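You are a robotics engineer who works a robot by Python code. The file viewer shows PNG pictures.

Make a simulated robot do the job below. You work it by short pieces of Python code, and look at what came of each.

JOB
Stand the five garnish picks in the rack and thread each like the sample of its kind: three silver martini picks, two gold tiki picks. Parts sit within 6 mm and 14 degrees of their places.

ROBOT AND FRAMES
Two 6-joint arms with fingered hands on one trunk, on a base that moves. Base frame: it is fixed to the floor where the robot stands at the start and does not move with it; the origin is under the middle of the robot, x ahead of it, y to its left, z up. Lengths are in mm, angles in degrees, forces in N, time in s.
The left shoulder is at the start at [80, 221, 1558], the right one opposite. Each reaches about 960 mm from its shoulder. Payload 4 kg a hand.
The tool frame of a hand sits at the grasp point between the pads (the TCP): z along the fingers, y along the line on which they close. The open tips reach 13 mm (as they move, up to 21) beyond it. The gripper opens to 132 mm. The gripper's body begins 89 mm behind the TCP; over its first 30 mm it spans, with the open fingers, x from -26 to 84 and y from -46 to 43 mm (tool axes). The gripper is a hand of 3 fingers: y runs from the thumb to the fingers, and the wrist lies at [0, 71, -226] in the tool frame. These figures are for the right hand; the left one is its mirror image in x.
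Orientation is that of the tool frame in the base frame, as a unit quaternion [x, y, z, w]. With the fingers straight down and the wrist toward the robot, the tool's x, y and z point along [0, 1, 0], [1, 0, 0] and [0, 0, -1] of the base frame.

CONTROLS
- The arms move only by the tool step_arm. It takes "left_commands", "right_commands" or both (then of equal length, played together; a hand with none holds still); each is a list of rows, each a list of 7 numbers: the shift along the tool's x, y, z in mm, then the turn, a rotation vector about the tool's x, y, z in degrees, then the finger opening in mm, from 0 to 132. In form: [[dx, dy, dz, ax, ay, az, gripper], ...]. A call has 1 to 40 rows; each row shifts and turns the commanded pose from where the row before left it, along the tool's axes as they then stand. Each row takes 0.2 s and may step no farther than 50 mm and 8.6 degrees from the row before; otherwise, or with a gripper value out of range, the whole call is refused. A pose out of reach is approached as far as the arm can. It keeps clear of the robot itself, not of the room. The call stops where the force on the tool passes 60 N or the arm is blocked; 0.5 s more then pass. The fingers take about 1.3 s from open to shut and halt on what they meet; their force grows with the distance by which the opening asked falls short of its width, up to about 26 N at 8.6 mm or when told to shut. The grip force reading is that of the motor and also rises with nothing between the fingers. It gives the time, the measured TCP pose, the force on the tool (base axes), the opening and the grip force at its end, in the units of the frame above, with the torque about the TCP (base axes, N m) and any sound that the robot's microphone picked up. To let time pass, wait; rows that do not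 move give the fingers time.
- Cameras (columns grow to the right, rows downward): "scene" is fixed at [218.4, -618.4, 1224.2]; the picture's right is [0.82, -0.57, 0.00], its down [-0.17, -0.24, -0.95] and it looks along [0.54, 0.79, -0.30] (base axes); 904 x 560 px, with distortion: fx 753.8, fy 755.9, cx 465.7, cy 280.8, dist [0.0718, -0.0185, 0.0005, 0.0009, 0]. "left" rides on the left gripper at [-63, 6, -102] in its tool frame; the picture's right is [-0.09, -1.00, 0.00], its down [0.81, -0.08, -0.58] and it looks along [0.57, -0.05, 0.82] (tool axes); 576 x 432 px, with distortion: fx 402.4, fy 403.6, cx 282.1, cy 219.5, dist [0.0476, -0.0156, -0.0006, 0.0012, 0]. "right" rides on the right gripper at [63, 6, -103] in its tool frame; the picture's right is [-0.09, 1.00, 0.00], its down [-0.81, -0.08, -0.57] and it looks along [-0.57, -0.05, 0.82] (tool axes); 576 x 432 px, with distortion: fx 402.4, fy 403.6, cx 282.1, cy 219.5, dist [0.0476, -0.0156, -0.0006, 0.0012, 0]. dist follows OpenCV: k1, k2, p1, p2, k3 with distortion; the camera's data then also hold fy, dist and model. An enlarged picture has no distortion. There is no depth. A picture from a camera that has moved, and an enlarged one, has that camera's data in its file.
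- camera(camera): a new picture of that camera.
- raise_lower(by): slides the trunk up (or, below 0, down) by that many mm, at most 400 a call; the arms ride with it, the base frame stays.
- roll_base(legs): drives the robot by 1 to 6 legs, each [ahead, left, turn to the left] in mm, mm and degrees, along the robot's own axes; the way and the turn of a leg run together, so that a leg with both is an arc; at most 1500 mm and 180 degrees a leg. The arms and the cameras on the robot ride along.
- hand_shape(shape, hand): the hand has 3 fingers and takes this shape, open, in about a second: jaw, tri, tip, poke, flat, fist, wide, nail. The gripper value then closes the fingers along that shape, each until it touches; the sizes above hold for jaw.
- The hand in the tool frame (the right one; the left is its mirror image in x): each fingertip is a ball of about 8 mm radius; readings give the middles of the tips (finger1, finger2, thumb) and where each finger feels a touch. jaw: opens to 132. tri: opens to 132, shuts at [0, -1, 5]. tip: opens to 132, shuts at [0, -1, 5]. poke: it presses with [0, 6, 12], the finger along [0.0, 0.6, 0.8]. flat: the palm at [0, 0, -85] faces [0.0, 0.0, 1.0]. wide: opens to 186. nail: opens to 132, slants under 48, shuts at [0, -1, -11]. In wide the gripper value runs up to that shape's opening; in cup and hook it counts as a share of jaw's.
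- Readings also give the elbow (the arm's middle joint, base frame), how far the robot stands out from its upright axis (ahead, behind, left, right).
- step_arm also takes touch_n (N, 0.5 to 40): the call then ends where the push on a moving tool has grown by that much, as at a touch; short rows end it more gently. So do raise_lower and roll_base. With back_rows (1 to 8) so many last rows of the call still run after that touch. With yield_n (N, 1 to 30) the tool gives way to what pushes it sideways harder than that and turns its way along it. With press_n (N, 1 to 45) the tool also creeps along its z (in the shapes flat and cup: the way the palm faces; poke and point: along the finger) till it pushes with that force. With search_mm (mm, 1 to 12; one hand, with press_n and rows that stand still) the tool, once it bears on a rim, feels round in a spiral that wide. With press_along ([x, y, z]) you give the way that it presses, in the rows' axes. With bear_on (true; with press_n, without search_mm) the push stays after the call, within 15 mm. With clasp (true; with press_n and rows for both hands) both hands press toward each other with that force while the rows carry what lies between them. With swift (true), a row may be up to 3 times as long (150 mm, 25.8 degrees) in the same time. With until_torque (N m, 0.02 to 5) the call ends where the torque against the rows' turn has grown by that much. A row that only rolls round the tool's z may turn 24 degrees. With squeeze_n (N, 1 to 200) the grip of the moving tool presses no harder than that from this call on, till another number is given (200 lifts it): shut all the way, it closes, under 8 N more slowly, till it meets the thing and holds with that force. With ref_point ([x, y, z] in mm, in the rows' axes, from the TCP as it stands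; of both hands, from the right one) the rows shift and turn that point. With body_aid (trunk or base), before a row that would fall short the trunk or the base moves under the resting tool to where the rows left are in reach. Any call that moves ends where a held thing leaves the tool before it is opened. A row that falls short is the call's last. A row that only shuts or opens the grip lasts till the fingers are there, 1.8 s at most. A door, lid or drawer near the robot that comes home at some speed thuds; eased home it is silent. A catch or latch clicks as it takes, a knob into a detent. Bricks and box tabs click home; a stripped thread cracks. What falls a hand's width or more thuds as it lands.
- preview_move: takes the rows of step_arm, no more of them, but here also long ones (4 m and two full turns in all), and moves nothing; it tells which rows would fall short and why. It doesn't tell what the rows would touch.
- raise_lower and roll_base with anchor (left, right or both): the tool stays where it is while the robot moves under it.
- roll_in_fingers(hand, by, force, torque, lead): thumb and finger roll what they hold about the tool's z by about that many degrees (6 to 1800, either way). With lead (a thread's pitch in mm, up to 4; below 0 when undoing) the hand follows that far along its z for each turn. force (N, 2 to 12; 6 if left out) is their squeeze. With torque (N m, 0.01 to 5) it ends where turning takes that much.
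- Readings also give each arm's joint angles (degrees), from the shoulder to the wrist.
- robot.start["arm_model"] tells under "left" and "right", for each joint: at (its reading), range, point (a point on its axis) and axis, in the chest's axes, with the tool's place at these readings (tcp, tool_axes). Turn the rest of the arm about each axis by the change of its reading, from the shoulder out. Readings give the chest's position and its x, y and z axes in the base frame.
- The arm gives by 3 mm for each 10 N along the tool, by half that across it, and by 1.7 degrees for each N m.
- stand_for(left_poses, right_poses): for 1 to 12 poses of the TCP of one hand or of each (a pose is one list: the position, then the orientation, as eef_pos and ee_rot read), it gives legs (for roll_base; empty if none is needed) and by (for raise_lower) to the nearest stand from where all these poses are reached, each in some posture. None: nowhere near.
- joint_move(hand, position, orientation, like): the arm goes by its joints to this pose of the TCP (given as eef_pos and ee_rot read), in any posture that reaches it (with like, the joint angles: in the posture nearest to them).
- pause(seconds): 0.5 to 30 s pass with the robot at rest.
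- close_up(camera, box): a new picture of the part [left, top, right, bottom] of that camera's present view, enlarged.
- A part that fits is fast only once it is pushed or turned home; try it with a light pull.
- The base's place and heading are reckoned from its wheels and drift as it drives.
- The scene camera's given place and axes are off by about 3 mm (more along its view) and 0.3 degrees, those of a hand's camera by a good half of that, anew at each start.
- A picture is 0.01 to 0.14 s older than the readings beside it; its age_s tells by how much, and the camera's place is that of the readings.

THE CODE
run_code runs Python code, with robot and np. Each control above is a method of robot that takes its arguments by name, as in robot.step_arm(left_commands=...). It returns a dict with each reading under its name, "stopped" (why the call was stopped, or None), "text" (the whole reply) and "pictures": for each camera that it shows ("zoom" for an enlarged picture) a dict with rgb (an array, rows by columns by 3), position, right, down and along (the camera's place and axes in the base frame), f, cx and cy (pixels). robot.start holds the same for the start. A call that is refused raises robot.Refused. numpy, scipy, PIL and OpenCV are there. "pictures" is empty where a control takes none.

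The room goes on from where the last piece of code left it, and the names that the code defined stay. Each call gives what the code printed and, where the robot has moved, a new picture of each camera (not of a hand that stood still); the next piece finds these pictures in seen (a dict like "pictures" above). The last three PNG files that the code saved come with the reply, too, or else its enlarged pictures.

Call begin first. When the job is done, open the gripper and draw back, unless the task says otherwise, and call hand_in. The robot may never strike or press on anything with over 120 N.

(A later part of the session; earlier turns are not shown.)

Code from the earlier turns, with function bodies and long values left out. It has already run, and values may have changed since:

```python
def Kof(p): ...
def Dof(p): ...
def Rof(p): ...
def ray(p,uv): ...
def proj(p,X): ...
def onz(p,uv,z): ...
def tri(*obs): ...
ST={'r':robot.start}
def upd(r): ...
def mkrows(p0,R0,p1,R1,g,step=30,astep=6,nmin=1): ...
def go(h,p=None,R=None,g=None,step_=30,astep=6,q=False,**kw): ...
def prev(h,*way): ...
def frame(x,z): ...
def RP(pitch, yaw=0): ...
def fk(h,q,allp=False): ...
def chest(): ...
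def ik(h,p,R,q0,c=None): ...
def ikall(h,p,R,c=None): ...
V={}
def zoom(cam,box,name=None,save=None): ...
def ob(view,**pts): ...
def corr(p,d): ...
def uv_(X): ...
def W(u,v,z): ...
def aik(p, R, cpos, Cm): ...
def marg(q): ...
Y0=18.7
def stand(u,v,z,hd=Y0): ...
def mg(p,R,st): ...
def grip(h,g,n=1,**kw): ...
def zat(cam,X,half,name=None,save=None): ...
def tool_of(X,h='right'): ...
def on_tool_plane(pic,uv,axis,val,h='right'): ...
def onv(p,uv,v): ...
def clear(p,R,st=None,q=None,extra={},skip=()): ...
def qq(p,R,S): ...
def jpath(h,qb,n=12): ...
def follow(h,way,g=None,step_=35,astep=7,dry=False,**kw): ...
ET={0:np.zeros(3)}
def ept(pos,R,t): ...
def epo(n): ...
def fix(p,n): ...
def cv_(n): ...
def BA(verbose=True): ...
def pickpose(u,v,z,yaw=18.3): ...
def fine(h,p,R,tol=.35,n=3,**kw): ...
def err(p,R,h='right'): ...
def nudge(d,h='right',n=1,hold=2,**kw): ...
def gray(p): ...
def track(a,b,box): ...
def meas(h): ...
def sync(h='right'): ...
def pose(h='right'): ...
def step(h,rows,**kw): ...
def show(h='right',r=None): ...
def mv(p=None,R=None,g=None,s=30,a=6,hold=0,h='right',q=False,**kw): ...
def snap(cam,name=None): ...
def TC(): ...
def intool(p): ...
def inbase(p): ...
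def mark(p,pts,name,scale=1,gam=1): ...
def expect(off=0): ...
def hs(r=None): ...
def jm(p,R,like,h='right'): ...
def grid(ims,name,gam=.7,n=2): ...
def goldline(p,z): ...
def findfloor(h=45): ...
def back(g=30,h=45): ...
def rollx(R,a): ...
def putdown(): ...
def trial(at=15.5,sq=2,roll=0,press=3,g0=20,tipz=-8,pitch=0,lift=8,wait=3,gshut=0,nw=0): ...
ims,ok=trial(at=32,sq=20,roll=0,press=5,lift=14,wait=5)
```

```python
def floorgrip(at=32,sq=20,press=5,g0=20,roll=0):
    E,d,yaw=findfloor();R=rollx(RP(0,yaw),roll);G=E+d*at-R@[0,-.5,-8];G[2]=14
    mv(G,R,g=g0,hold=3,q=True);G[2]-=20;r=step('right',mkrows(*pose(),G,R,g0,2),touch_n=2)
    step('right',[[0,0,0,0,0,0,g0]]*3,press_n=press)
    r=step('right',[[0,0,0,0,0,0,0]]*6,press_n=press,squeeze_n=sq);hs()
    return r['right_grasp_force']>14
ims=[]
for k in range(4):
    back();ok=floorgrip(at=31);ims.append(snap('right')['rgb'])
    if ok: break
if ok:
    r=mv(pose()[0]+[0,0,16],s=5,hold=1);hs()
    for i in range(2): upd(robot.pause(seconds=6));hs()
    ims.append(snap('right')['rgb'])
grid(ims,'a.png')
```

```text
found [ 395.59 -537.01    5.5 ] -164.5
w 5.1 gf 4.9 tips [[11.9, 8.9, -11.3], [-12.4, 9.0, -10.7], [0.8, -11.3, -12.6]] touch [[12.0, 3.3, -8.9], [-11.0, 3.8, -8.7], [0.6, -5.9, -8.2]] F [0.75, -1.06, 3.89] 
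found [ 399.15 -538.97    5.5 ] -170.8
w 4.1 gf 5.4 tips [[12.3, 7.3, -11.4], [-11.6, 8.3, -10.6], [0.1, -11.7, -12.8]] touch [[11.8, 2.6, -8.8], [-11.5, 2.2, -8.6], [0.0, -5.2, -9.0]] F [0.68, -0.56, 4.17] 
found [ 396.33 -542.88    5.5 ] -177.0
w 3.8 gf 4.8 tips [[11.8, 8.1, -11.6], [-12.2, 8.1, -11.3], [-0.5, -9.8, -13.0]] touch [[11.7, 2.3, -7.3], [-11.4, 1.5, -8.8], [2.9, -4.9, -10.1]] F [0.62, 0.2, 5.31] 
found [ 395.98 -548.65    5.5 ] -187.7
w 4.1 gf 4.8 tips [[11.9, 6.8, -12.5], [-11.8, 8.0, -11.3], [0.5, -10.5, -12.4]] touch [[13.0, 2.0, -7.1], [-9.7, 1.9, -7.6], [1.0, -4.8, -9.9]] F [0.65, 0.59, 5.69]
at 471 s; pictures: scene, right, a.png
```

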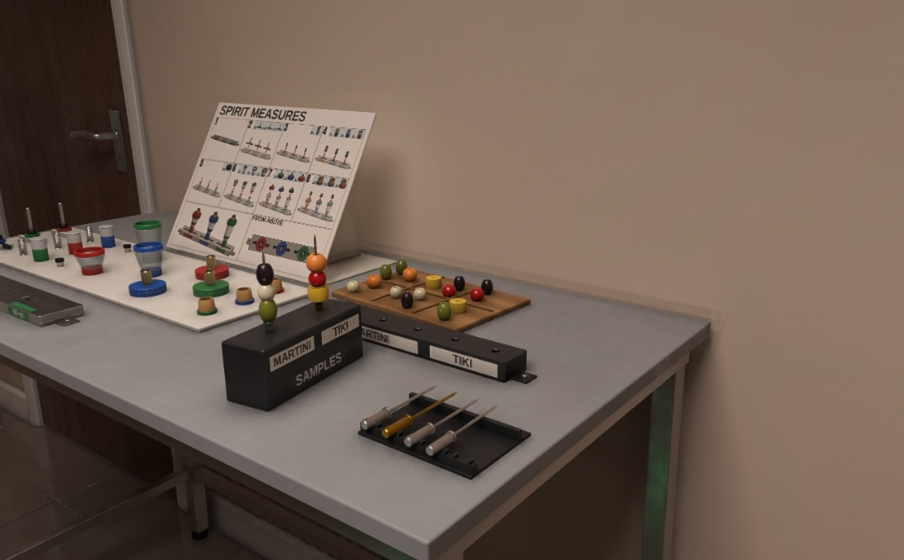

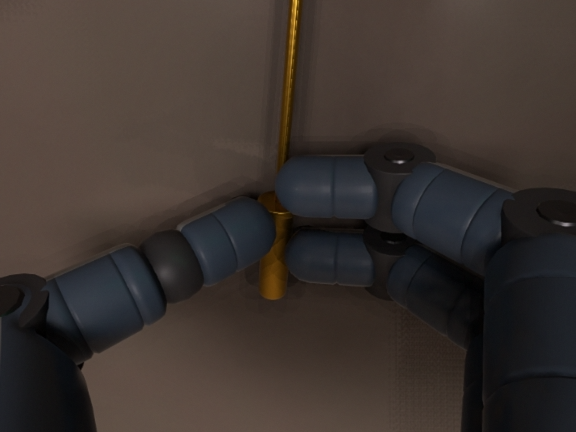

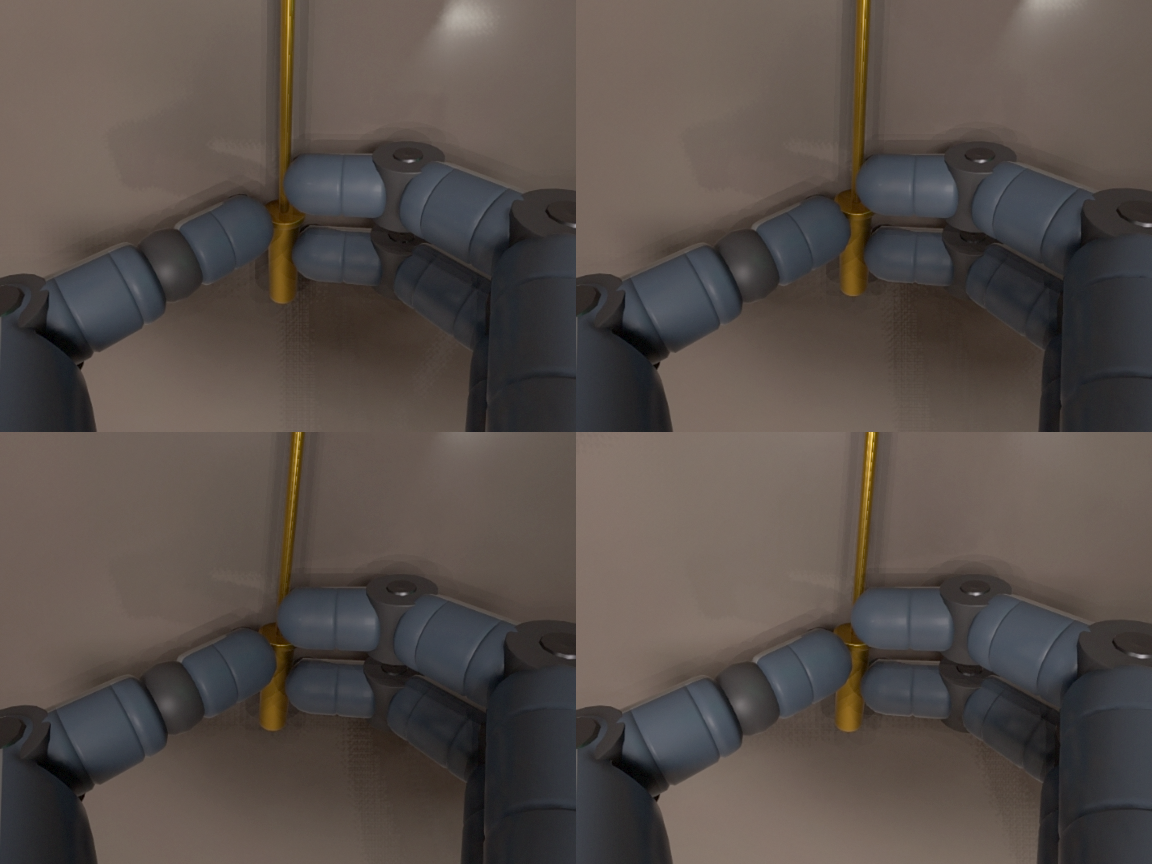

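```python
upd(robot.pause(seconds=3));hs()
print(ST['r']['text'][-300:])
for name,g1,kw in [('reopen 10, sq18',10,dict(squeeze_n=18)),('reopen 14, sq200',14,dict(squeeze_n=200)),('reopen 14, sq18 press5',14,dict(squeeze_n=18,press_n=5)),('reopen 20, sq20 press7',20,dict(squeeze_n=20,press_n=7))]:
    step('right',[[0,0,0,0,0,0,g1]]*2)
    r=step('right',[[0,0,0,0,0,0,0]]*6,**kw);print(name,end=': ');hs()
    if r['right_grasp_force']>14: break
```

```text
w 4.1 gf 5.7 tips [[11.9, 6.8, -12.5], [-11.8, 8.0, -11.3], [0.5, -10.5, -12.4]] touch [[12.6, 2.4, -7.1], [-10.2, 1.7, -8.7], [1.2, -5.0, -10.2]] F [0.75, 0.14, 5.98] 
0, -87.5]
right_elbow: [211.3, -290.3, 399.8]
trunk travel left (down, up): [-25.0, 815.0]
robot x, y, heading: [13.0, -107.4, 20.1]
stands out: [431.0, 290.0, 809.0, 520.0]
chest position: [16.3, -104.7, 772.2]
chest axes: [[0.9393, 0.343, -0.0007], [-0.343, 0.9393, -0.0009], [0.0004, 0.0011, 1.0]]
reopen 10, sq18: w 2.8 gf 4.9 tips [[11.9, 9.4, -11.1], [-12.1, 8.1, -10.8], [0.2, -8.9, -13.0]] touch [[12.3, 2.1, -6.9], [-10.6, 2.5, -8.0], [1.1, -3.0, -9.0]] F [0.34, 0.36, 1.14] 
reopen 14, sq200: w 2.1 gf 5.5 tips [[11.6, 7.5, -11.5], [-12.1, 8.2, -10.7], [-0.2, -10.0, -11.4]] touch [[11.2, 4.0, -8.5], [-9.0, 1.9, -7.1], [-0.1, -4.2, -9.4]] F [0.03, 0.2, 0.87] 
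reopen 14, sq18 press5: w 1.5 gf 4.8 tips [[12.0, 8.9, -10.4], [-11.8, 8.9, -11.0], [0.3, -10.7, -11.4]] touch [[11.1, 4.4, -8.0], [-10.0, 3.4, -7.6], [-0.7, -3.7, -9.1]] F [-1.02, 0.01, 5.17] 
reopen 20, sq20 press7: w 2.8 gf 5.0 tips [[12.1, 8.7, -11.2], [-11.8, 8.6, -11.2], [-0.3, -10.6, -12.8]] touch [[11.1, 2.8, -7.9], [-11.3, 1.0, -8.6], [-0.5, -5.8, -7.5]] F [-0.5, -1.11, 5.28]
at 489 s; pictures: scene
```

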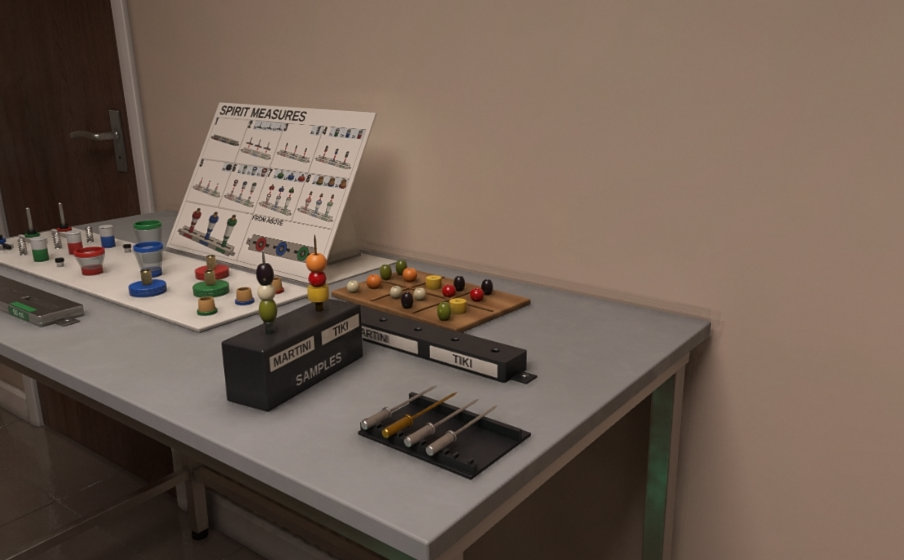

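```python
r=step('right',[[0,0,0,0,0,0,g] for g in (8,14,22,26)]);back()
upd(robot.hand_shape(shape='jaw',hand='right'));upd(robot.hand_shape(shape='nail',hand='right'));grip('right',30,3)
ok=floorgrip(at=16.5,sq=18);ims=[snap('right')['rgb']]
if not ok:
    back();ok=floorgrip(at=16.5,sq=18,press=3,g0=26);ims.append(snap('right')['rgb'])
grid(ims,'a.png')
```

```text
w 30.5 gf 0.1 tips [[12.6, 23.7, -11.0], [-12.6, 21.8, -11.0], [-0.5, -24.0, -12.0]] {} None
found [ 394.11 -553.28    5.5 ] -195.1
w 4.2 gf 5.0 tips [[12.4, 8.6, -11.1], [-11.5, 7.2, -11.0], [-0.8, -11.7, -12.9]] touch [[11.7, 3.3, -8.4], [-11.4, 2.0, -8.3], [-0.2, -8.3, -6.4]] F [-0.11, -1.22, 4.26] 
found [ 393.4  -553.93    5.5 ] -194.6
w 4.8 gf 4.7 tips [[12.1, 8.6, -11.6], [-11.4, 10.7, -11.4], [0.1, -11.1, -12.8]] touch [[14.0, 3.6, -9.2], [-12.6, 3.9, -8.3], [0.2, -4.8, -8.5]] F [0.34, -0.24, 2.4]
at 518 s; pictures: scene, right, a.png
```

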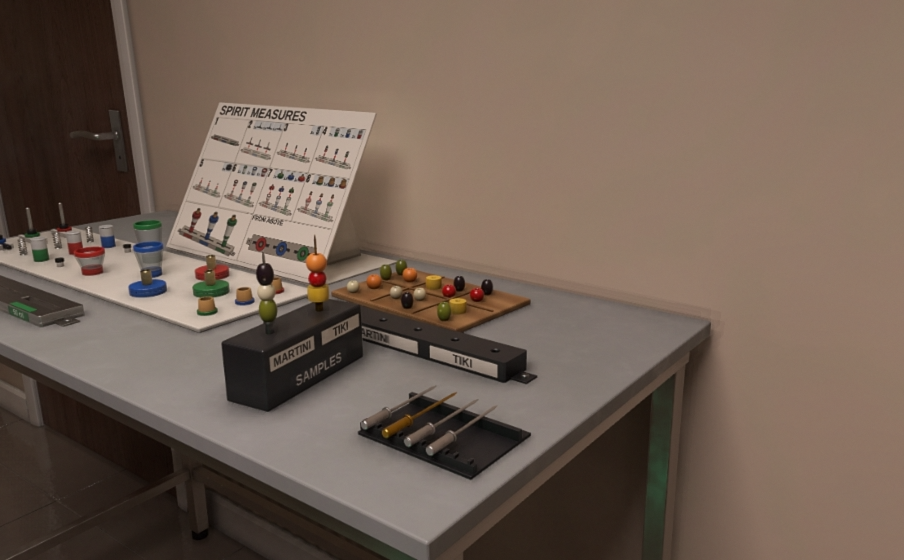

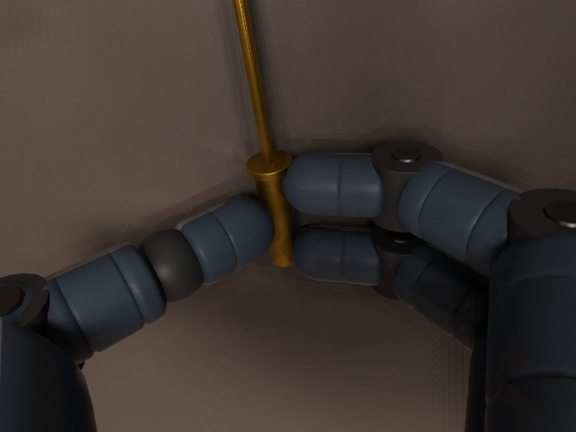

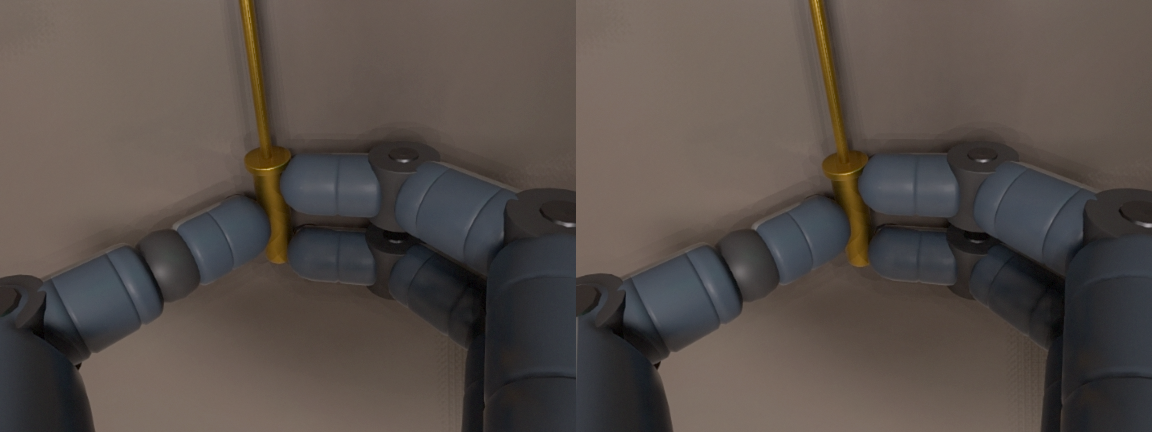

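```python
for i in range(9):
    r=nudge([0,0,.7],hold=3);print(i,round(meas('right')[0][2],1),end=' ');hs()
    if r['right_grasp_force']>14 or r['stopped']: break
```

```text
0 -1.6 w 4.7 gf 4.9 tips [[12.1, 8.6, -11.6], [-11.4, 10.7, -11.4], [0.1, -11.1, -12.8]] touch [[13.3, 3.6, -9.3], [-11.2, 4.9, -8.4], [-0.5, -5.1, -9.5]] F [0.45, 0.5, 2.12] 
1 -2.0 w 4.0 gf 5.2 tips [[12.1, 8.6, -11.6], [-12.5, 8.4, -11.4], [-0.1, -10.9, -12.9]] touch [[13.1, 3.1, -8.8], [-12.8, 2.9, -7.3], [-0.2, -3.8, -9.3]] F [0.32, -0.36, 0.9] 
2 -1.3 w 2.3 gf 13.8 tips [[12.1, 8.6, -11.6], [-12.5, 8.4, -11.4], [0.1, -9.6, -12.8]] touch [[15.5, 3.5, -6.1], [-14.4, 2.7, -4.7], [-0.6, -4.3, -9.1]] F [0.05, -0.04, 0.07] 
3 0.5 w 1.7 gf 17.9 tips [[12.3, 8.0, -9.9], [-11.3, 8.2, -11.4], [-0.6, -8.0, -14.1]] touch [[15.0, 3.4, -5.8], [-14.0, 2.0, -5.1], [0.1, -3.9, -7.9]] F [-0.14, -0.1, -0.36]
at 522 s; pictures: scene
```

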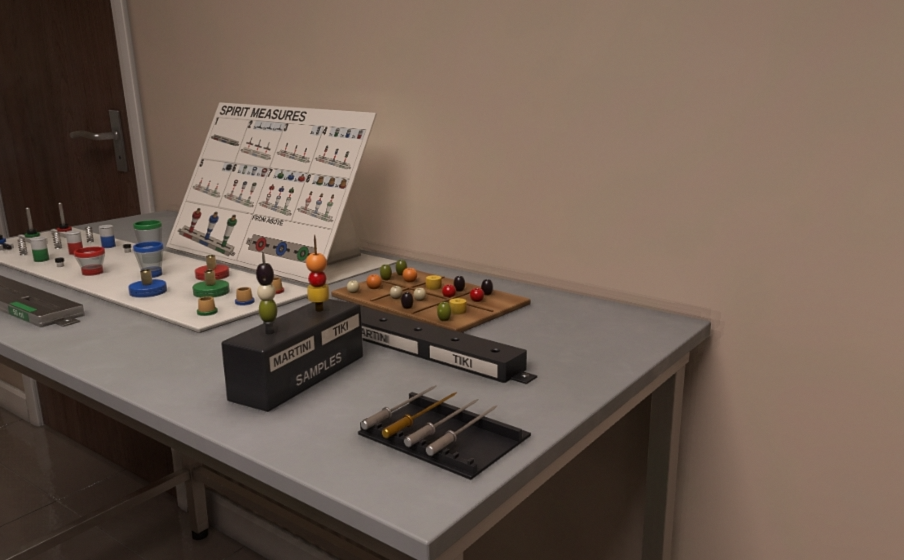

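```python
def seat(n=8,dz=.7,th=14,pr=True):
    for i in range(n):
        if ST['r']['right_grasp_force']>th: return bool(ST['r'].get('right_touch'))
        r=nudge([0,0,dz],hold=3)
        if pr: print('  ',i,end=' ');hs()
        if r['stopped'] or not r.get('right_touch'): return False
    return ST['r']['right_grasp_force']>th
def lifttest(dz=14,T=(3,8)):
    r=mv(pose()[0]+[0,0,dz],s=4,hold=1,q=True);hs()
    for t in T:
        if r['stopped'] or not r.get('right_touch'): return False
        r=upd(robot.pause(seconds=t));hs()
    return bool(r.get('right_touch'))
ims=[]
putdown();floorgrip(at=41,sq=22,press=3);seat();ims.append(snap('right')['rgb']);print('held',lifttest());ims.append(snap('right')['rgb'])
putdown();floorgrip(at=55,sq=22,press=3);seat();ims.append(snap('right')['rgb']);print('held',lifttest());ims.append(snap('right')['rgb'])
grid(ims,'a.png')
```

```text
found [ 391.23 -554.34    5.5 ] -193.1
w 1.0 gf 22.3 tips [[11.6, 5.4, -11.5], [-12.3, 8.6, -12.3], [0.4, -5.2, -16.2]] touch [[13.7, -0.4, -8.4], [-8.8, 3.5, -8.4], [0.6, -2.1, -7.9]] F [0.02, -0.08, 2.62] 
w 0.0 gf 15.5 tips [[11.6, 5.4, -11.5], [-11.5, 8.3, -10.0], [0.1, -4.8, -14.5]] touch [[13.4, 0.0, -6.5], [-9.3, 2.0, -7.5], [-1.8, -2.7, -6.8]] F None 
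w 0.0 gf 15.2 tips [[11.6, 5.4, -11.5], [-11.5, 8.3, -10.0], [0.1, -4.8, -14.5]] touch [[13.9, 0.6, -7.5], [-9.3, 1.5, -6.4], [-3.2, -2.6, -7.5]] F [-0.13, -0.06, -0.14] 
w 0.0 gf 15.3 tips [[11.6, 5.4, -11.5], [-11.5, 8.3, -10.0], [0.1, -4.8, -14.5]] touch [[14.1, 0.7, -6.1], [-9.1, 2.2, -6.8], [-2.5, -3.3, -6.8]] F [-0.06, 0.06, -0.22] 
held True
found [ 388.36 -563.27    5.5 ] 157.6
w 0.0 gf 5.7 tips [[12.1, 6.1, -10.8], [-11.8, 6.0, -11.6], [-0.7, -6.2, -13.5]] touch [[16.6, -0.8, -5.0], [-11.3, 0.1, -7.6], [-0.7, -1.3, -8.4]] F [-0.36, -0.14, 3.28] 
   0 w 0.0 gf 13.4 tips [[12.1, 6.1, -10.8], [-12.7, 5.5, -10.8], [0.2, -5.0, -14.4]] touch [[16.1, 1.0, -4.5], [-9.7, 0.6, -6.8], [0.9, -2.2, -5.6]] F [-1.0, 0.2, 3.74] 
   1 w 0.0 gf 21.9 tips [[12.1, 6.1, -10.8], [-12.7, 5.5, -10.8], [0.2, -5.0, -14.4]] touch [[16.5, -0.2, -3.3], [-9.6, -1.1, -5.6], [2.0, -1.6, -4.9]] F [-0.78, 0.08, 3.79] 
w 0.0 gf 21.9 tips [[12.1, 2.5, -12.5], [-11.6, 1.9, -11.6], [0.0, -1.8, -15.5]] touch None F None 
held False
at 564 s; pictures: scene, right, a.png
```

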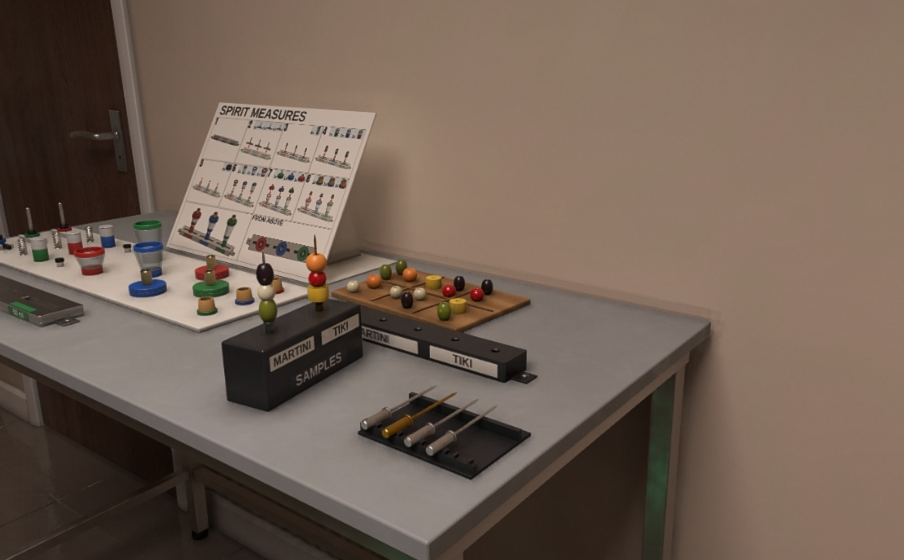

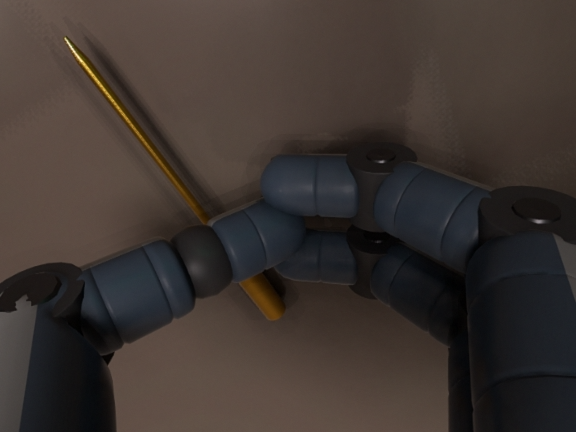

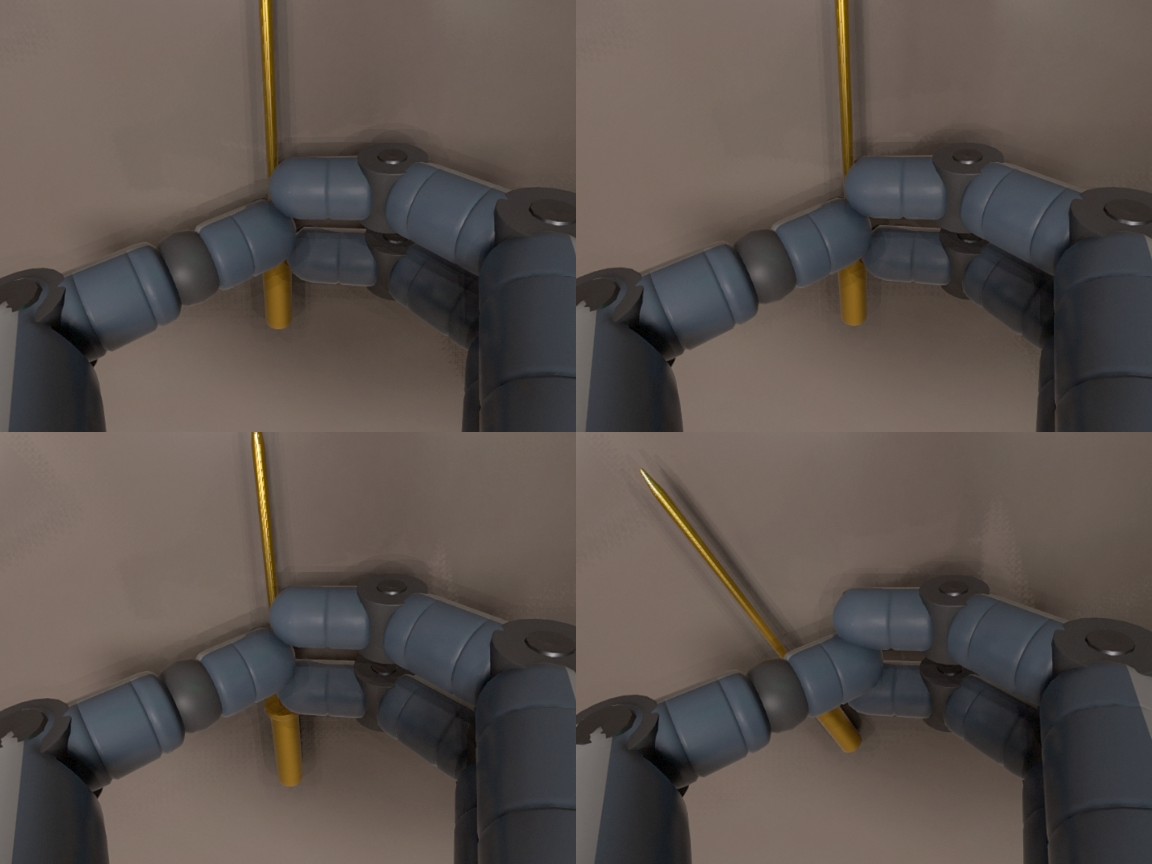

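```python
back();mv(pose()[0]+pose()[1]@[-5,-15,0],RP(0,np.degrees(np.arctan2(pose()[1][1,0],pose()[1][0,0]))+25),hold=1)
ims=[]
for k in range(3):
    floorgrip(at=41,sq=22,press=3);ok=seat();ims.append(snap('right')['rgb'])
    if ok: break
    back()
if ok: print('held',lifttest(T=(3,10,15)));ims.append(snap('right')['rgb'])
grid(ims,'a.png');show()
```

```text
t 569.7 uvz [ 336.75 -557.89   44.71] read- [ 1.18 -0.75 -0.61] 0.3deg F [1.0, 0.0, 0.2] w 30.0 gf 0.1 J [  33.   -7.   82.  -40.  -57. -107.]  []
found [ 385.98 -569.33    5.5 ] -181.6
w 1.4 gf 5.2 tips [[12.0, 5.9, -11.0], [-12.2, 7.1, -10.9], [-0.1, -9.3, -13.3]] touch [[12.5, -0.2, -7.6], [-10.7, 1.2, -8.8], [-0.4, -4.0, -8.1]] F [-0.37, -0.64, 3.81] 
   0 w 0.5 gf 4.6 tips [[12.2, 5.2, -10.5], [-11.9, 5.5, -11.1], [-0.1, -9.3, -13.3]] touch [[14.8, -0.1, -5.2], [-10.6, 0.7, -7.9], [-0.9, -3.8, -8.0]] F [-0.47, 0.18, 2.48] 
   1 w 0.4 gf 5.2 tips [[12.2, 5.2, -10.5], [-11.9, 5.5, -11.1], [-0.1, -9.3, -13.3]] touch [[15.8, -1.1, -4.6], [-11.1, 0.0, -7.1], [-0.6, -4.3, -7.0]] F [0.48, 0.86, 1.59] 
   2 w 0.3 gf 5.3 tips [[12.2, 5.2, -10.5], [-11.9, 5.5, -11.1], [-0.1, -8.7, -12.4]] touch [[16.3, -2.0, -4.1], [-11.2, -0.2, -7.4], [-1.3, -4.6, -6.8]] F [0.31, 0.38, 1.35] 
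   3 w 0.1 gf 12.1 tips [[12.2, 5.2, -10.5], [-11.9, 5.5, -11.1], [0.3, -7.6, -13.9]] touch [[14.9, -0.7, -5.0], [-10.1, -0.1, -5.6], [-2.3, -5.2, -5.8]] F [0.22, -0.16, 1.14] 
   4 w 0.1 gf 21.9 tips [[11.4, 3.1, -11.0], [-11.9, 5.8, -10.4], [0.8, -6.7, -14.1]] touch [[13.0, -2.0, -6.0], [-8.8, 1.1, -5.2], [-1.7, -4.6, -5.7]] F [0.05, 0.18, 0.17] 
w 0.1 gf 22.1 tips [[11.4, 3.1, -11.0], [-11.9, 5.8, -10.4], [0.8, -6.7, -14.1]] touch [[13.5, -2.1, -6.4], [-10.6, 1.1, -5.2], [-2.6, -3.9, -6.4]] F None 
w 0.1 gf 22.1 tips [[11.4, 3.1, -11.0], [-11.9, 5.8, -10.4], [0.8, -6.7, -14.1]] touch [[13.7, -2.3, -6.3], [-9.8, 0.8, -5.3], [-1.5, -3.7, -6.6]] F [0.11, -0.12, -0.19] 
w 0.1 gf 21.9 tips [[11.4, 3.1, -11.0], [-11.9, 5.8, -10.4], [0.8, -6.7, -14.1]] touch [[13.5, -1.6, -4.9], [-10.9, 1.2, -4.9], [-1.7, -3.8, -5.9]] F [0.09, -0.03, -0.21] 
w 0.1 gf 22.5 tips [[11.4, 3.1, -11.0], [-11.9, 5.8, -10.4], [0.8, -6.7, -14.1]] touch [[12.9, -2.3, -6.4], [-10.0, 1.3, -5.0], [-2.6, -3.7, -6.5]] F [0.0, 0.04, -0.23] 
held True
t 612.0 uvz [ 345.16 -567.85   14.94] read- [-0.28  0.11 -0.64] 0.1deg F [0.0, 0.04, -0.23] w 0.1 gf 22.5 J [  33.   -2.   72.  -42.  -55. -100.]  []
at 612 s; pictures: scene, right, a.png
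```

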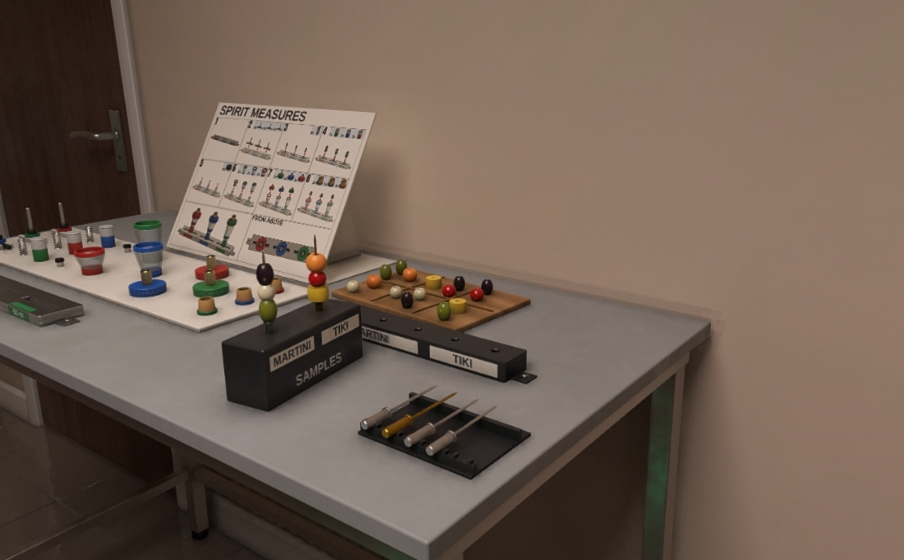

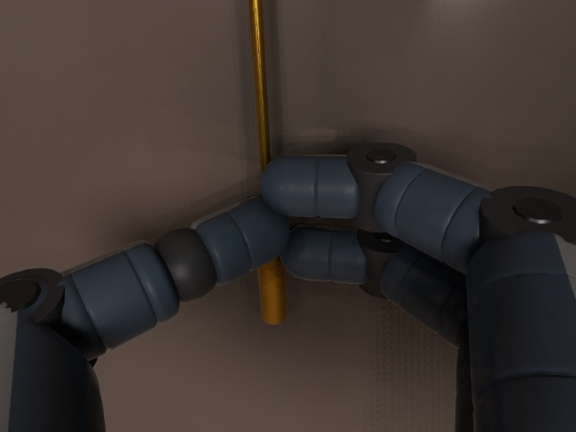

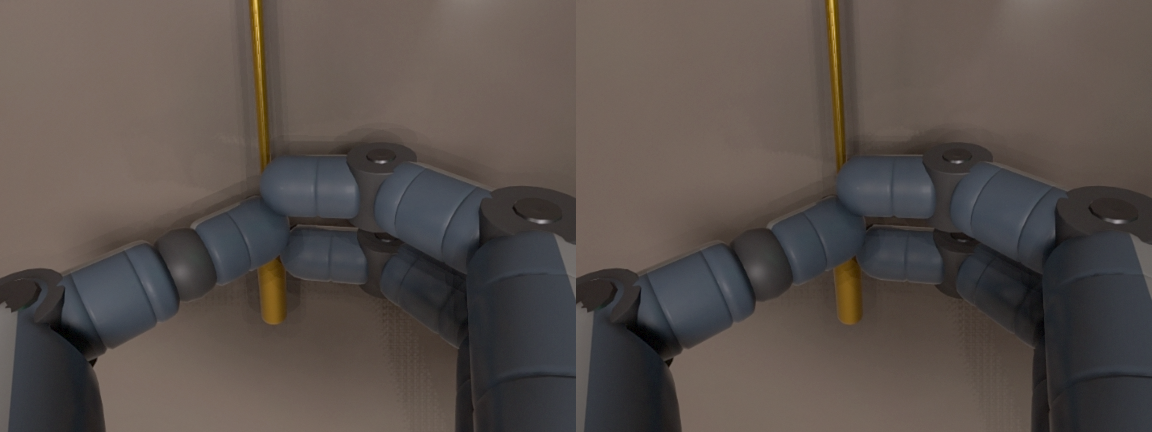

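```python
mv(pose()[0]+[0,0,70],s=15)
c,C=chest();tgt=W(420,-540,130);qb=aik(tgt,RP(10,Y0-15),c,C)[0];print(qb)
way=jpath('right',qb,30);print(np.array([uv_(P) for P,R in way[::4]]),min((P+R@[70,0,-6])[2] for P,R in way))
if follow('right',way[:20],dry=True):
    follow('right',way,astep=6);hs()
```

```text
t 613.7 uvz [ 344.83 -567.82   84.8 ] read- [-0.49  0.05 -0.2 ] 0.0deg F [-0.5, 0.4, -0.4] w 0.1 gf 22.0 J [  33.   -7.   89.  -38.  -65. -109.]  []
[ 43.4    4.19   0.    83.76  39.81 -98.57  61.75]
[[ 356.27 -561.93   83.55]
 [ 400.77 -548.9    88.02]
 [ 436.28 -551.71  100.72]
 [ 457.15 -564.22  112.98]
 [ 462.79 -577.    119.55]
 [ 456.51 -580.95  120.35]
 [ 443.41 -570.48  120.05]
 [ 428.11 -545.33  125.88]] 75.48073085863373
34 every row is in reach
t 626.8 uvz [ 424.68 -537.22  129.51] read- [0.66 0.09 0.09] 0.2deg F [-0.4, 0.1, 0.0] w 0.1 gf 21.5 J [ 43.   4.  84.  40. -99.  62.]  []
w 0.1 gf 21.5 tips [[11.4, 3.1, -11.0], [-11.9, 5.8, -10.4], [0.8, -6.7, -14.1]] touch [[13.5, -3.0, -6.7], [-10.0, 0.9, -5.7], [0.7, -3.6, -5.2]] F None
at 627 s; pictures: scene, right
```

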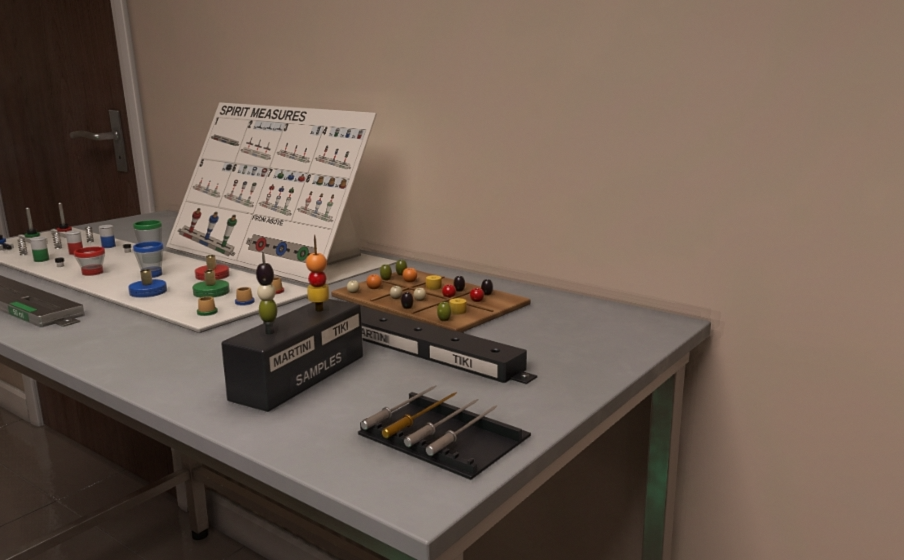

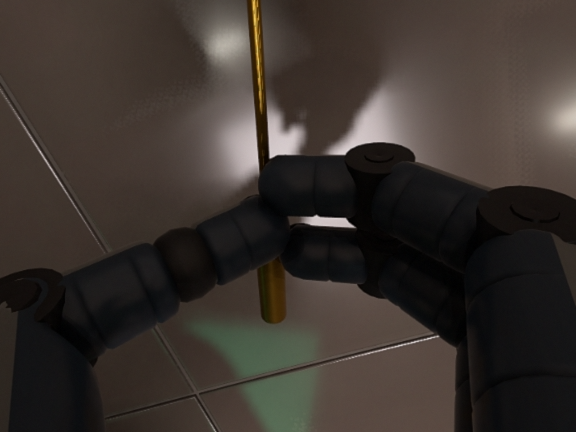

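```python
r=upd(robot.raise_lower(by=400));hs();r=upd(robot.raise_lower(by=400));sync();sync('left');hs();show()
HV=[52.7,-7.2,-67.2,-127.1,-187.1];HU=[697.3,696.9,696.4,696.0,695.4]
for u,v,hd in [(110,-230,0),(110,-330,0),(60,-300,10),(110,-400,10)]:
    print('stand',u,v,hd)
    for z in (1560,1480):
        S=stand(u,v,z,Y0+hd);print(z,' tray',[qq(W(522,vv,869),RP(0,Y0),S) for vv in(-179,-263)],'park',qq(W(790,-200,860),RP(0,Y0-25),S))
    for z in (1420,1340,1260):
        S=stand(u,v,z,Y0+hd);print(z,' H5',qq(W(695,HV[4],920),RP(88,Y0+68),S),qq(W(695,HV[4],975),RP(90,Y0+68),S),'H1',qq(W(695,HV[0],975),RP(90,Y0+78),S),'tray',qq(W(522,-263,869),RP(0,Y0),S),qq(W(522,-263,920),RP(0,Y0),S))
```

```text
w 0.1 gf 22.5 tips [[11.4, 3.1, -11.0], [-11.9, 5.8, -10.4], [0.8, -6.7, -14.1]] touch [[13.0, -3.0, -6.0], [-10.3, 1.0, -5.8], [0.8, -3.0, -5.0]] F None 
w 0.1 gf 22.5 tips [[11.4, 3.1, -11.0], [-11.9, 5.8, -10.4], [0.8, -6.7, -14.1]] touch [[13.8, -3.6, -6.0], [-10.0, 0.0, -5.2], [-0.6, -4.0, -5.5]] F None 
t 638.0 uvz [ 426.14 -536.34  929.5 ] read- [0. 0. 0.] 0.0deg F [0.1, -0.8, -0.1] w 0.1 gf 22.5 J [ 44.   4.  84.  40. -99.  62.]  []
stand 110 -230 0
1560  tray [[-31, 4, 77, 38, -63, 109], [-19, -2, 83, 40, -71, 99]] park None
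1480  tray [[-31, 2, 93, 35, -74, 117], [-19, -4, 99, 38, -81, 108]] park None
1420  H5 [-3, 25, 42, 83, -103, -23] [-3, 20, 58, 87, -104, -12] H1 None tray [-19, -3, 108, 37, -89, 114] [-19, -2, 115, 38, -96, 119]
1340  H5 [-3, 18, 66, 87, -104, -4] [-3, 17, 76, 91, -105, 3] H1 [-27, 39, 40, 90, -91, -11] tray [-19, 0, 118, 38, -100, 123] [-19, 4, 124, 39, -107, 128]
1260  H5 [-3, 17, 81, 91, -105, 10] [-3, 18, 88, 94, -104, 17] H1 [-27, 36, 59, 90, -91, 5] tray [-19, 6, 126, 40, -111, 132] [-19, 12, 130, 43, -118, 138]
stand 110 -330 0
1560  tray [[-42, 14, 64, 36, -54, 116], [-33, 5, 75, 38, -62, 110]] park None
1480  tray [[-42, 11, 81, 31, -66, 126], [-33, 3, 91, 34, -73, 119]] park None
1420  H5 [-15, 29, 34, 87, -92, -25] [-15, 23, 53, 89, -93, -13] H1 None tray [-33, 3, 101, 33, -81, 125] [-33, 5, 107, 33, -88, 129]
1340  H5 [-15, 21, 62, 88, -93, -5] [-15, 20, 72, 90, -93, 2] H1 None tray [-33, 6, 111, 33, -92, 132] [-33, 10, 116, 33, -99, 136]
1260  H5 [-15, 20, 77, 89, -93, 9] [-15, 21, 84, 91, -93, 15] H1 [-35, 50, 34, 91, -83, -6] tray [-33, 12, 118, 34, -103, 139] [-33, 17, 121, 35, -110, 144]
stand 60 -300 10
1560  tray [[-26, 10, 68, 37, -59, 112], [-16, 3, 77, 39, -66, 105]] park None
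1480  tray [[-26, 8, 85, 33, -70, 121], [-16, 1, 93, 36, -77, 113]] park None
1420  H5 [1, 30, 33, 85, -97, -26] [1, 24, 52, 88, -98, -14] H1 None tray [-16, 2, 103, 35, -85, 119] [-16, 3, 109, 35, -92, 124]
1340  H5 [1, 22, 61, 87, -98, -6] [1, 20, 71, 90, -99, 2] H1 None tray [-16, 5, 113, 35, -96, 127] [-16, 8, 118, 36, -103, 132]
1260  H5 [1, 20, 77, 90, -99, 8] [1, 21, 84, 92, -98, 15] H1 [-21, 45, 43, 90, -87, -2] tray [-16, 11, 120, 37, -107, 135] [-16, 16, 124, 39, -113, 141]
stand 110 -400 10
1560  tray [[-40, 16, 60, 33, -49, 124], [-32, 5, 74, 35, -56, 119]] park None
1480  tray [[-40, 13, 78, 28, -62, 133], [-32, 3, 90, 31, -68, 127]] park None
1420  H5 [-12, 24, 43, 90, -86, -21] [-12, 19, 59, 91, -86, -11] H1 None tray [-32, 4, 100, 29, -76, 132] [-32, 5, 107, 29, -84, 136]
1340  H5 [-12, 18, 67, 89, -86, -4] [-12, 17, 76, 90, -86, 3] H1 None tray [-32, 7, 110, 28, -88, 139] [-32, 10, 115, 28, -95, 143]
1260  H5 [-12, 17, 82, 88, -86, 10] [-12, 18, 89, 89, -86, 16] H1 [-31, 51, 31, 92, -78, -8] tray [-32, 13, 118, 29, -99, 145] [-32, 18, 121, 30, -107, 149]
at 638 s; pictures: scene, right, left
```

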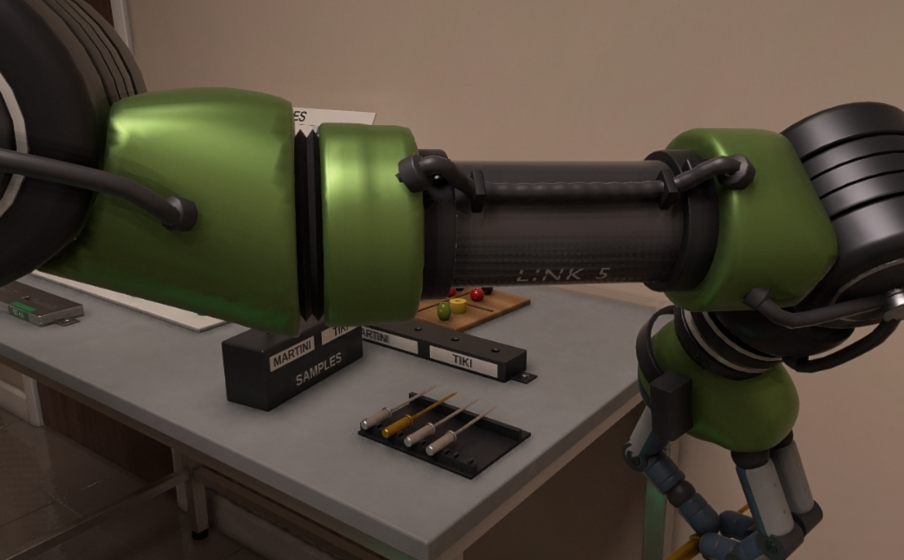

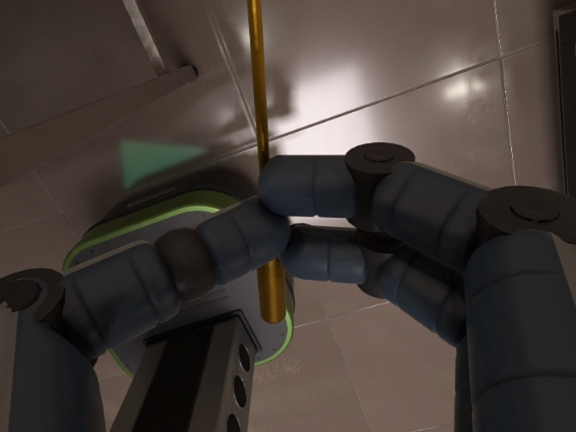

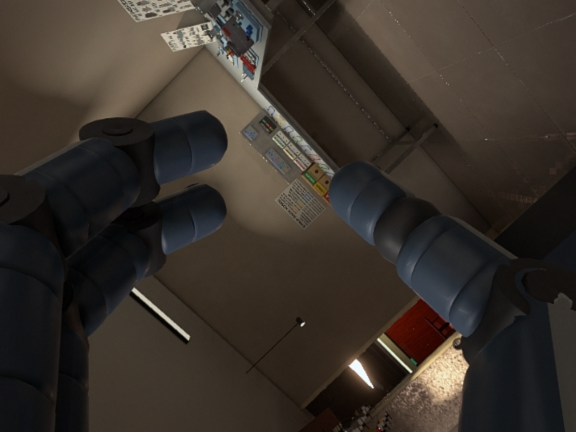

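```python
r=upd(robot.roll_base(legs=[[0,-127,0],[125,0,0]]));sync();sync('left');print(r['stopped'],r['robot x, y, heading'],uv_(r['chest position']));hs();show()
CUR=2;ET[1]=np.zeros(3)
```

```text
None [179.7, -176.8, 20.1] [ 113.55 -227.2  1570.9 ]
w 0.1 gf 21.8 tips [[11.4, 3.1, -11.0], [-11.9, 5.8, -10.4], [0.8, -6.7, -14.1]] touch [[12.8, -2.4, -6.3], [-10.5, 0.1, -4.1], [0.5, -4.4, -4.7]] F None 
t 641.2 uvz [ 556.14 -660.68  930.7 ] read- [0. 0. 0.] 0.0deg F [0.1, -0.5, -0.4] w 0.1 gf 21.8 J [ 44.   4.  84.  40. -99.  62.]  []
at 641 s; pictures: scene, right, left
```

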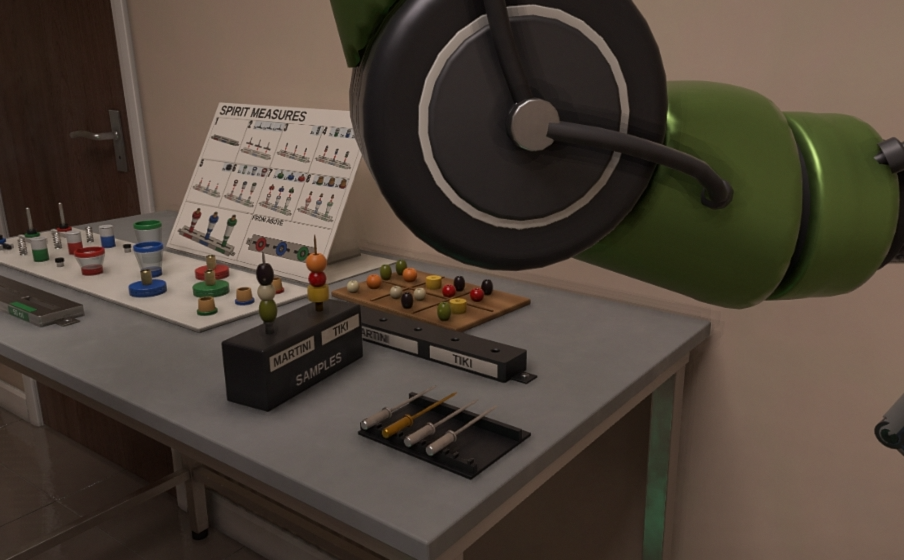

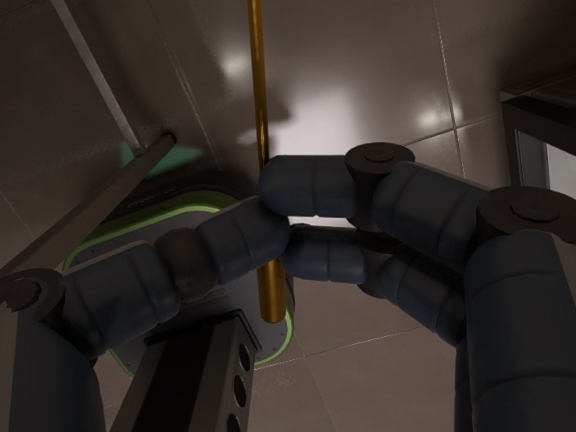

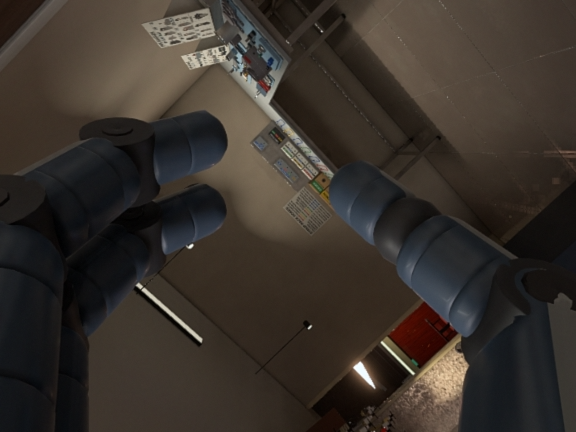

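```python
way=[(W(580,-560,1000),RP(20,Y0-20)),(W(660,-250,1000),RP(20,Y0-25))]
if follow('right',way,dry=True):
    follow('right',way);hs()
    r=upd(robot.raise_lower(by=-220,anchor='right'));sync();sync('left');print(r['stopped'],r['chest position']);show();hs()
    snap('right','r20')
```

```text
14 every row is in reach
t 645.5 uvz [ 661.06 -250.36  999.92] read- [ 1.58 -0.54 -0.12] 0.1deg F [0.3, 0.5, 0.2] w 0.1 gf 21.7 J [-23.   2.  96.  15. -57. 129.]  []
w 0.1 gf 21.7 tips [[11.4, 3.1, -11.0], [-11.9, 5.8, -10.4], [0.8, -6.7, -14.1]] touch [[12.8, -2.6, -6.1], [-10.1, -0.3, -5.4], [0.0, -5.0, -5.0]] F None 
None [183.3, -177.8, 1353.4]
t 649.4 uvz [ 662.39 -250.39 1000.3 ] read- [0. 0. 0.] 0.0deg F [0.0, 0.3, -0.1] w 0.1 gf 22.0 J [-23.  14. 121.  13. -93. 138.]  []
w 0.1 gf 22.0 tips [[11.4, 3.1, -11.0], [-11.9, 5.8, -10.4], [0.8, -6.7, -14.1]] touch [[13.2, -2.4, -6.5], [-11.5, -0.2, -4.8], [-1.1, -4.3, -5.3]] F None
at 649 s; pictures: scene, right, left
```

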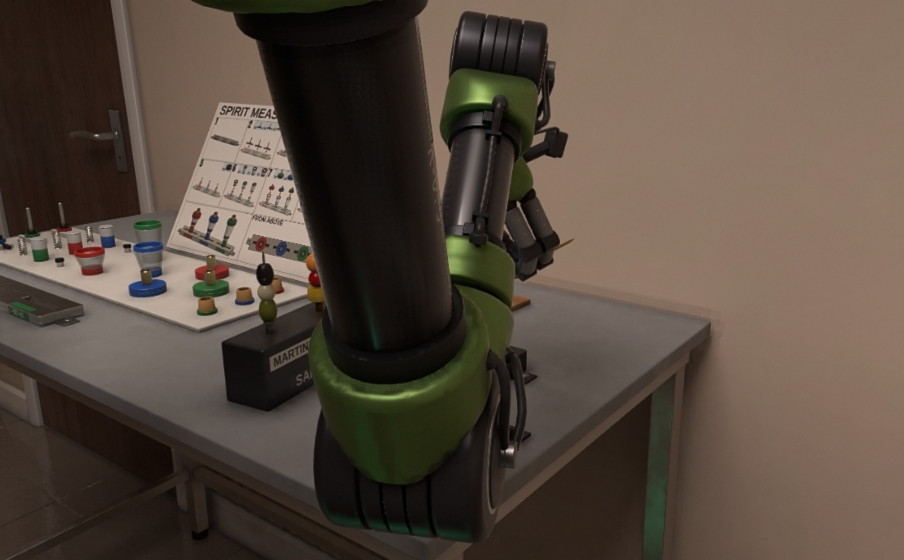

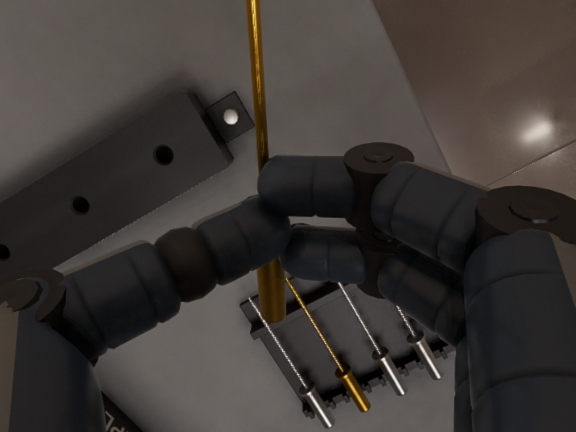

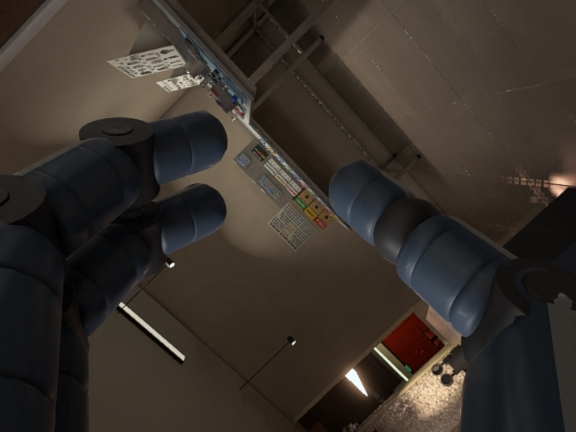

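```python
pb=inbase(V['r20']);print([uv_(onz(pb,q,887.3)) for q in [(163,155),(81,205)]])
Rk=RP(0,Y0-25);Pk=W(790,-200,900)
if follow('right',[(Pk+[0,0,50],Rk),(Pk-[0,0,45],Rk)],dry=True):
    mv(Pk+[0,0,50],Rk);mv(Pk-[0,0,25],Rk,s=15,touch_n=3);r=mv(Pk-[0,0,50],Rk,s=2,touch_n=2);hs()
```

```text
[array([ 698.17, -189.93,  887.3 ]), array([ 697.92, -131.34,  887.3 ])]
8 every row is in reach
t 651.0 uvz [ 788.83 -200.68  950.24] read- [-1.75 -1.02  0.36] 0.2deg F [0.2, 0.1, 0.3] w 0.1 gf 22.3 J [-17.  37.  77.  28. -84. 138.]  [('heard', 'thud')]
t 655.0 uvz [ 790.34 -200.34  875.08] read- [ 0.51 -0.52  0.12] 0.2deg F [0.0, -0.4, 0.3] w 0.1 gf 22.2 J [-17.  35.  67.  29. -74. 132.]  []
t 658.3 uvz [ 791.27 -199.    856.3 ] read- [0. 0. 0.] 0.0deg F [-0.5, -0.6, 0.7] w 0.1 gf 21.6 J [-17.  35.  64.  30. -71. 130.] STOP stopped in row 12 (right hand): the force on the tool changed by as much as was asked; the commanded pose now lies on the row's line, as far along as the tool got []
w 0.1 gf 21.6 tips [[11.8, 1.7, -10.8], [-12.4, 3.6, -10.8], [-0.8, -2.0, -14.6]] touch None F None stopped in row 12 (right hand): the force on the tool changed by as much as was asked; the commanded pose now lies on the row's line, as far along as the tool got
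at 659 s; pictures: scene, right
```

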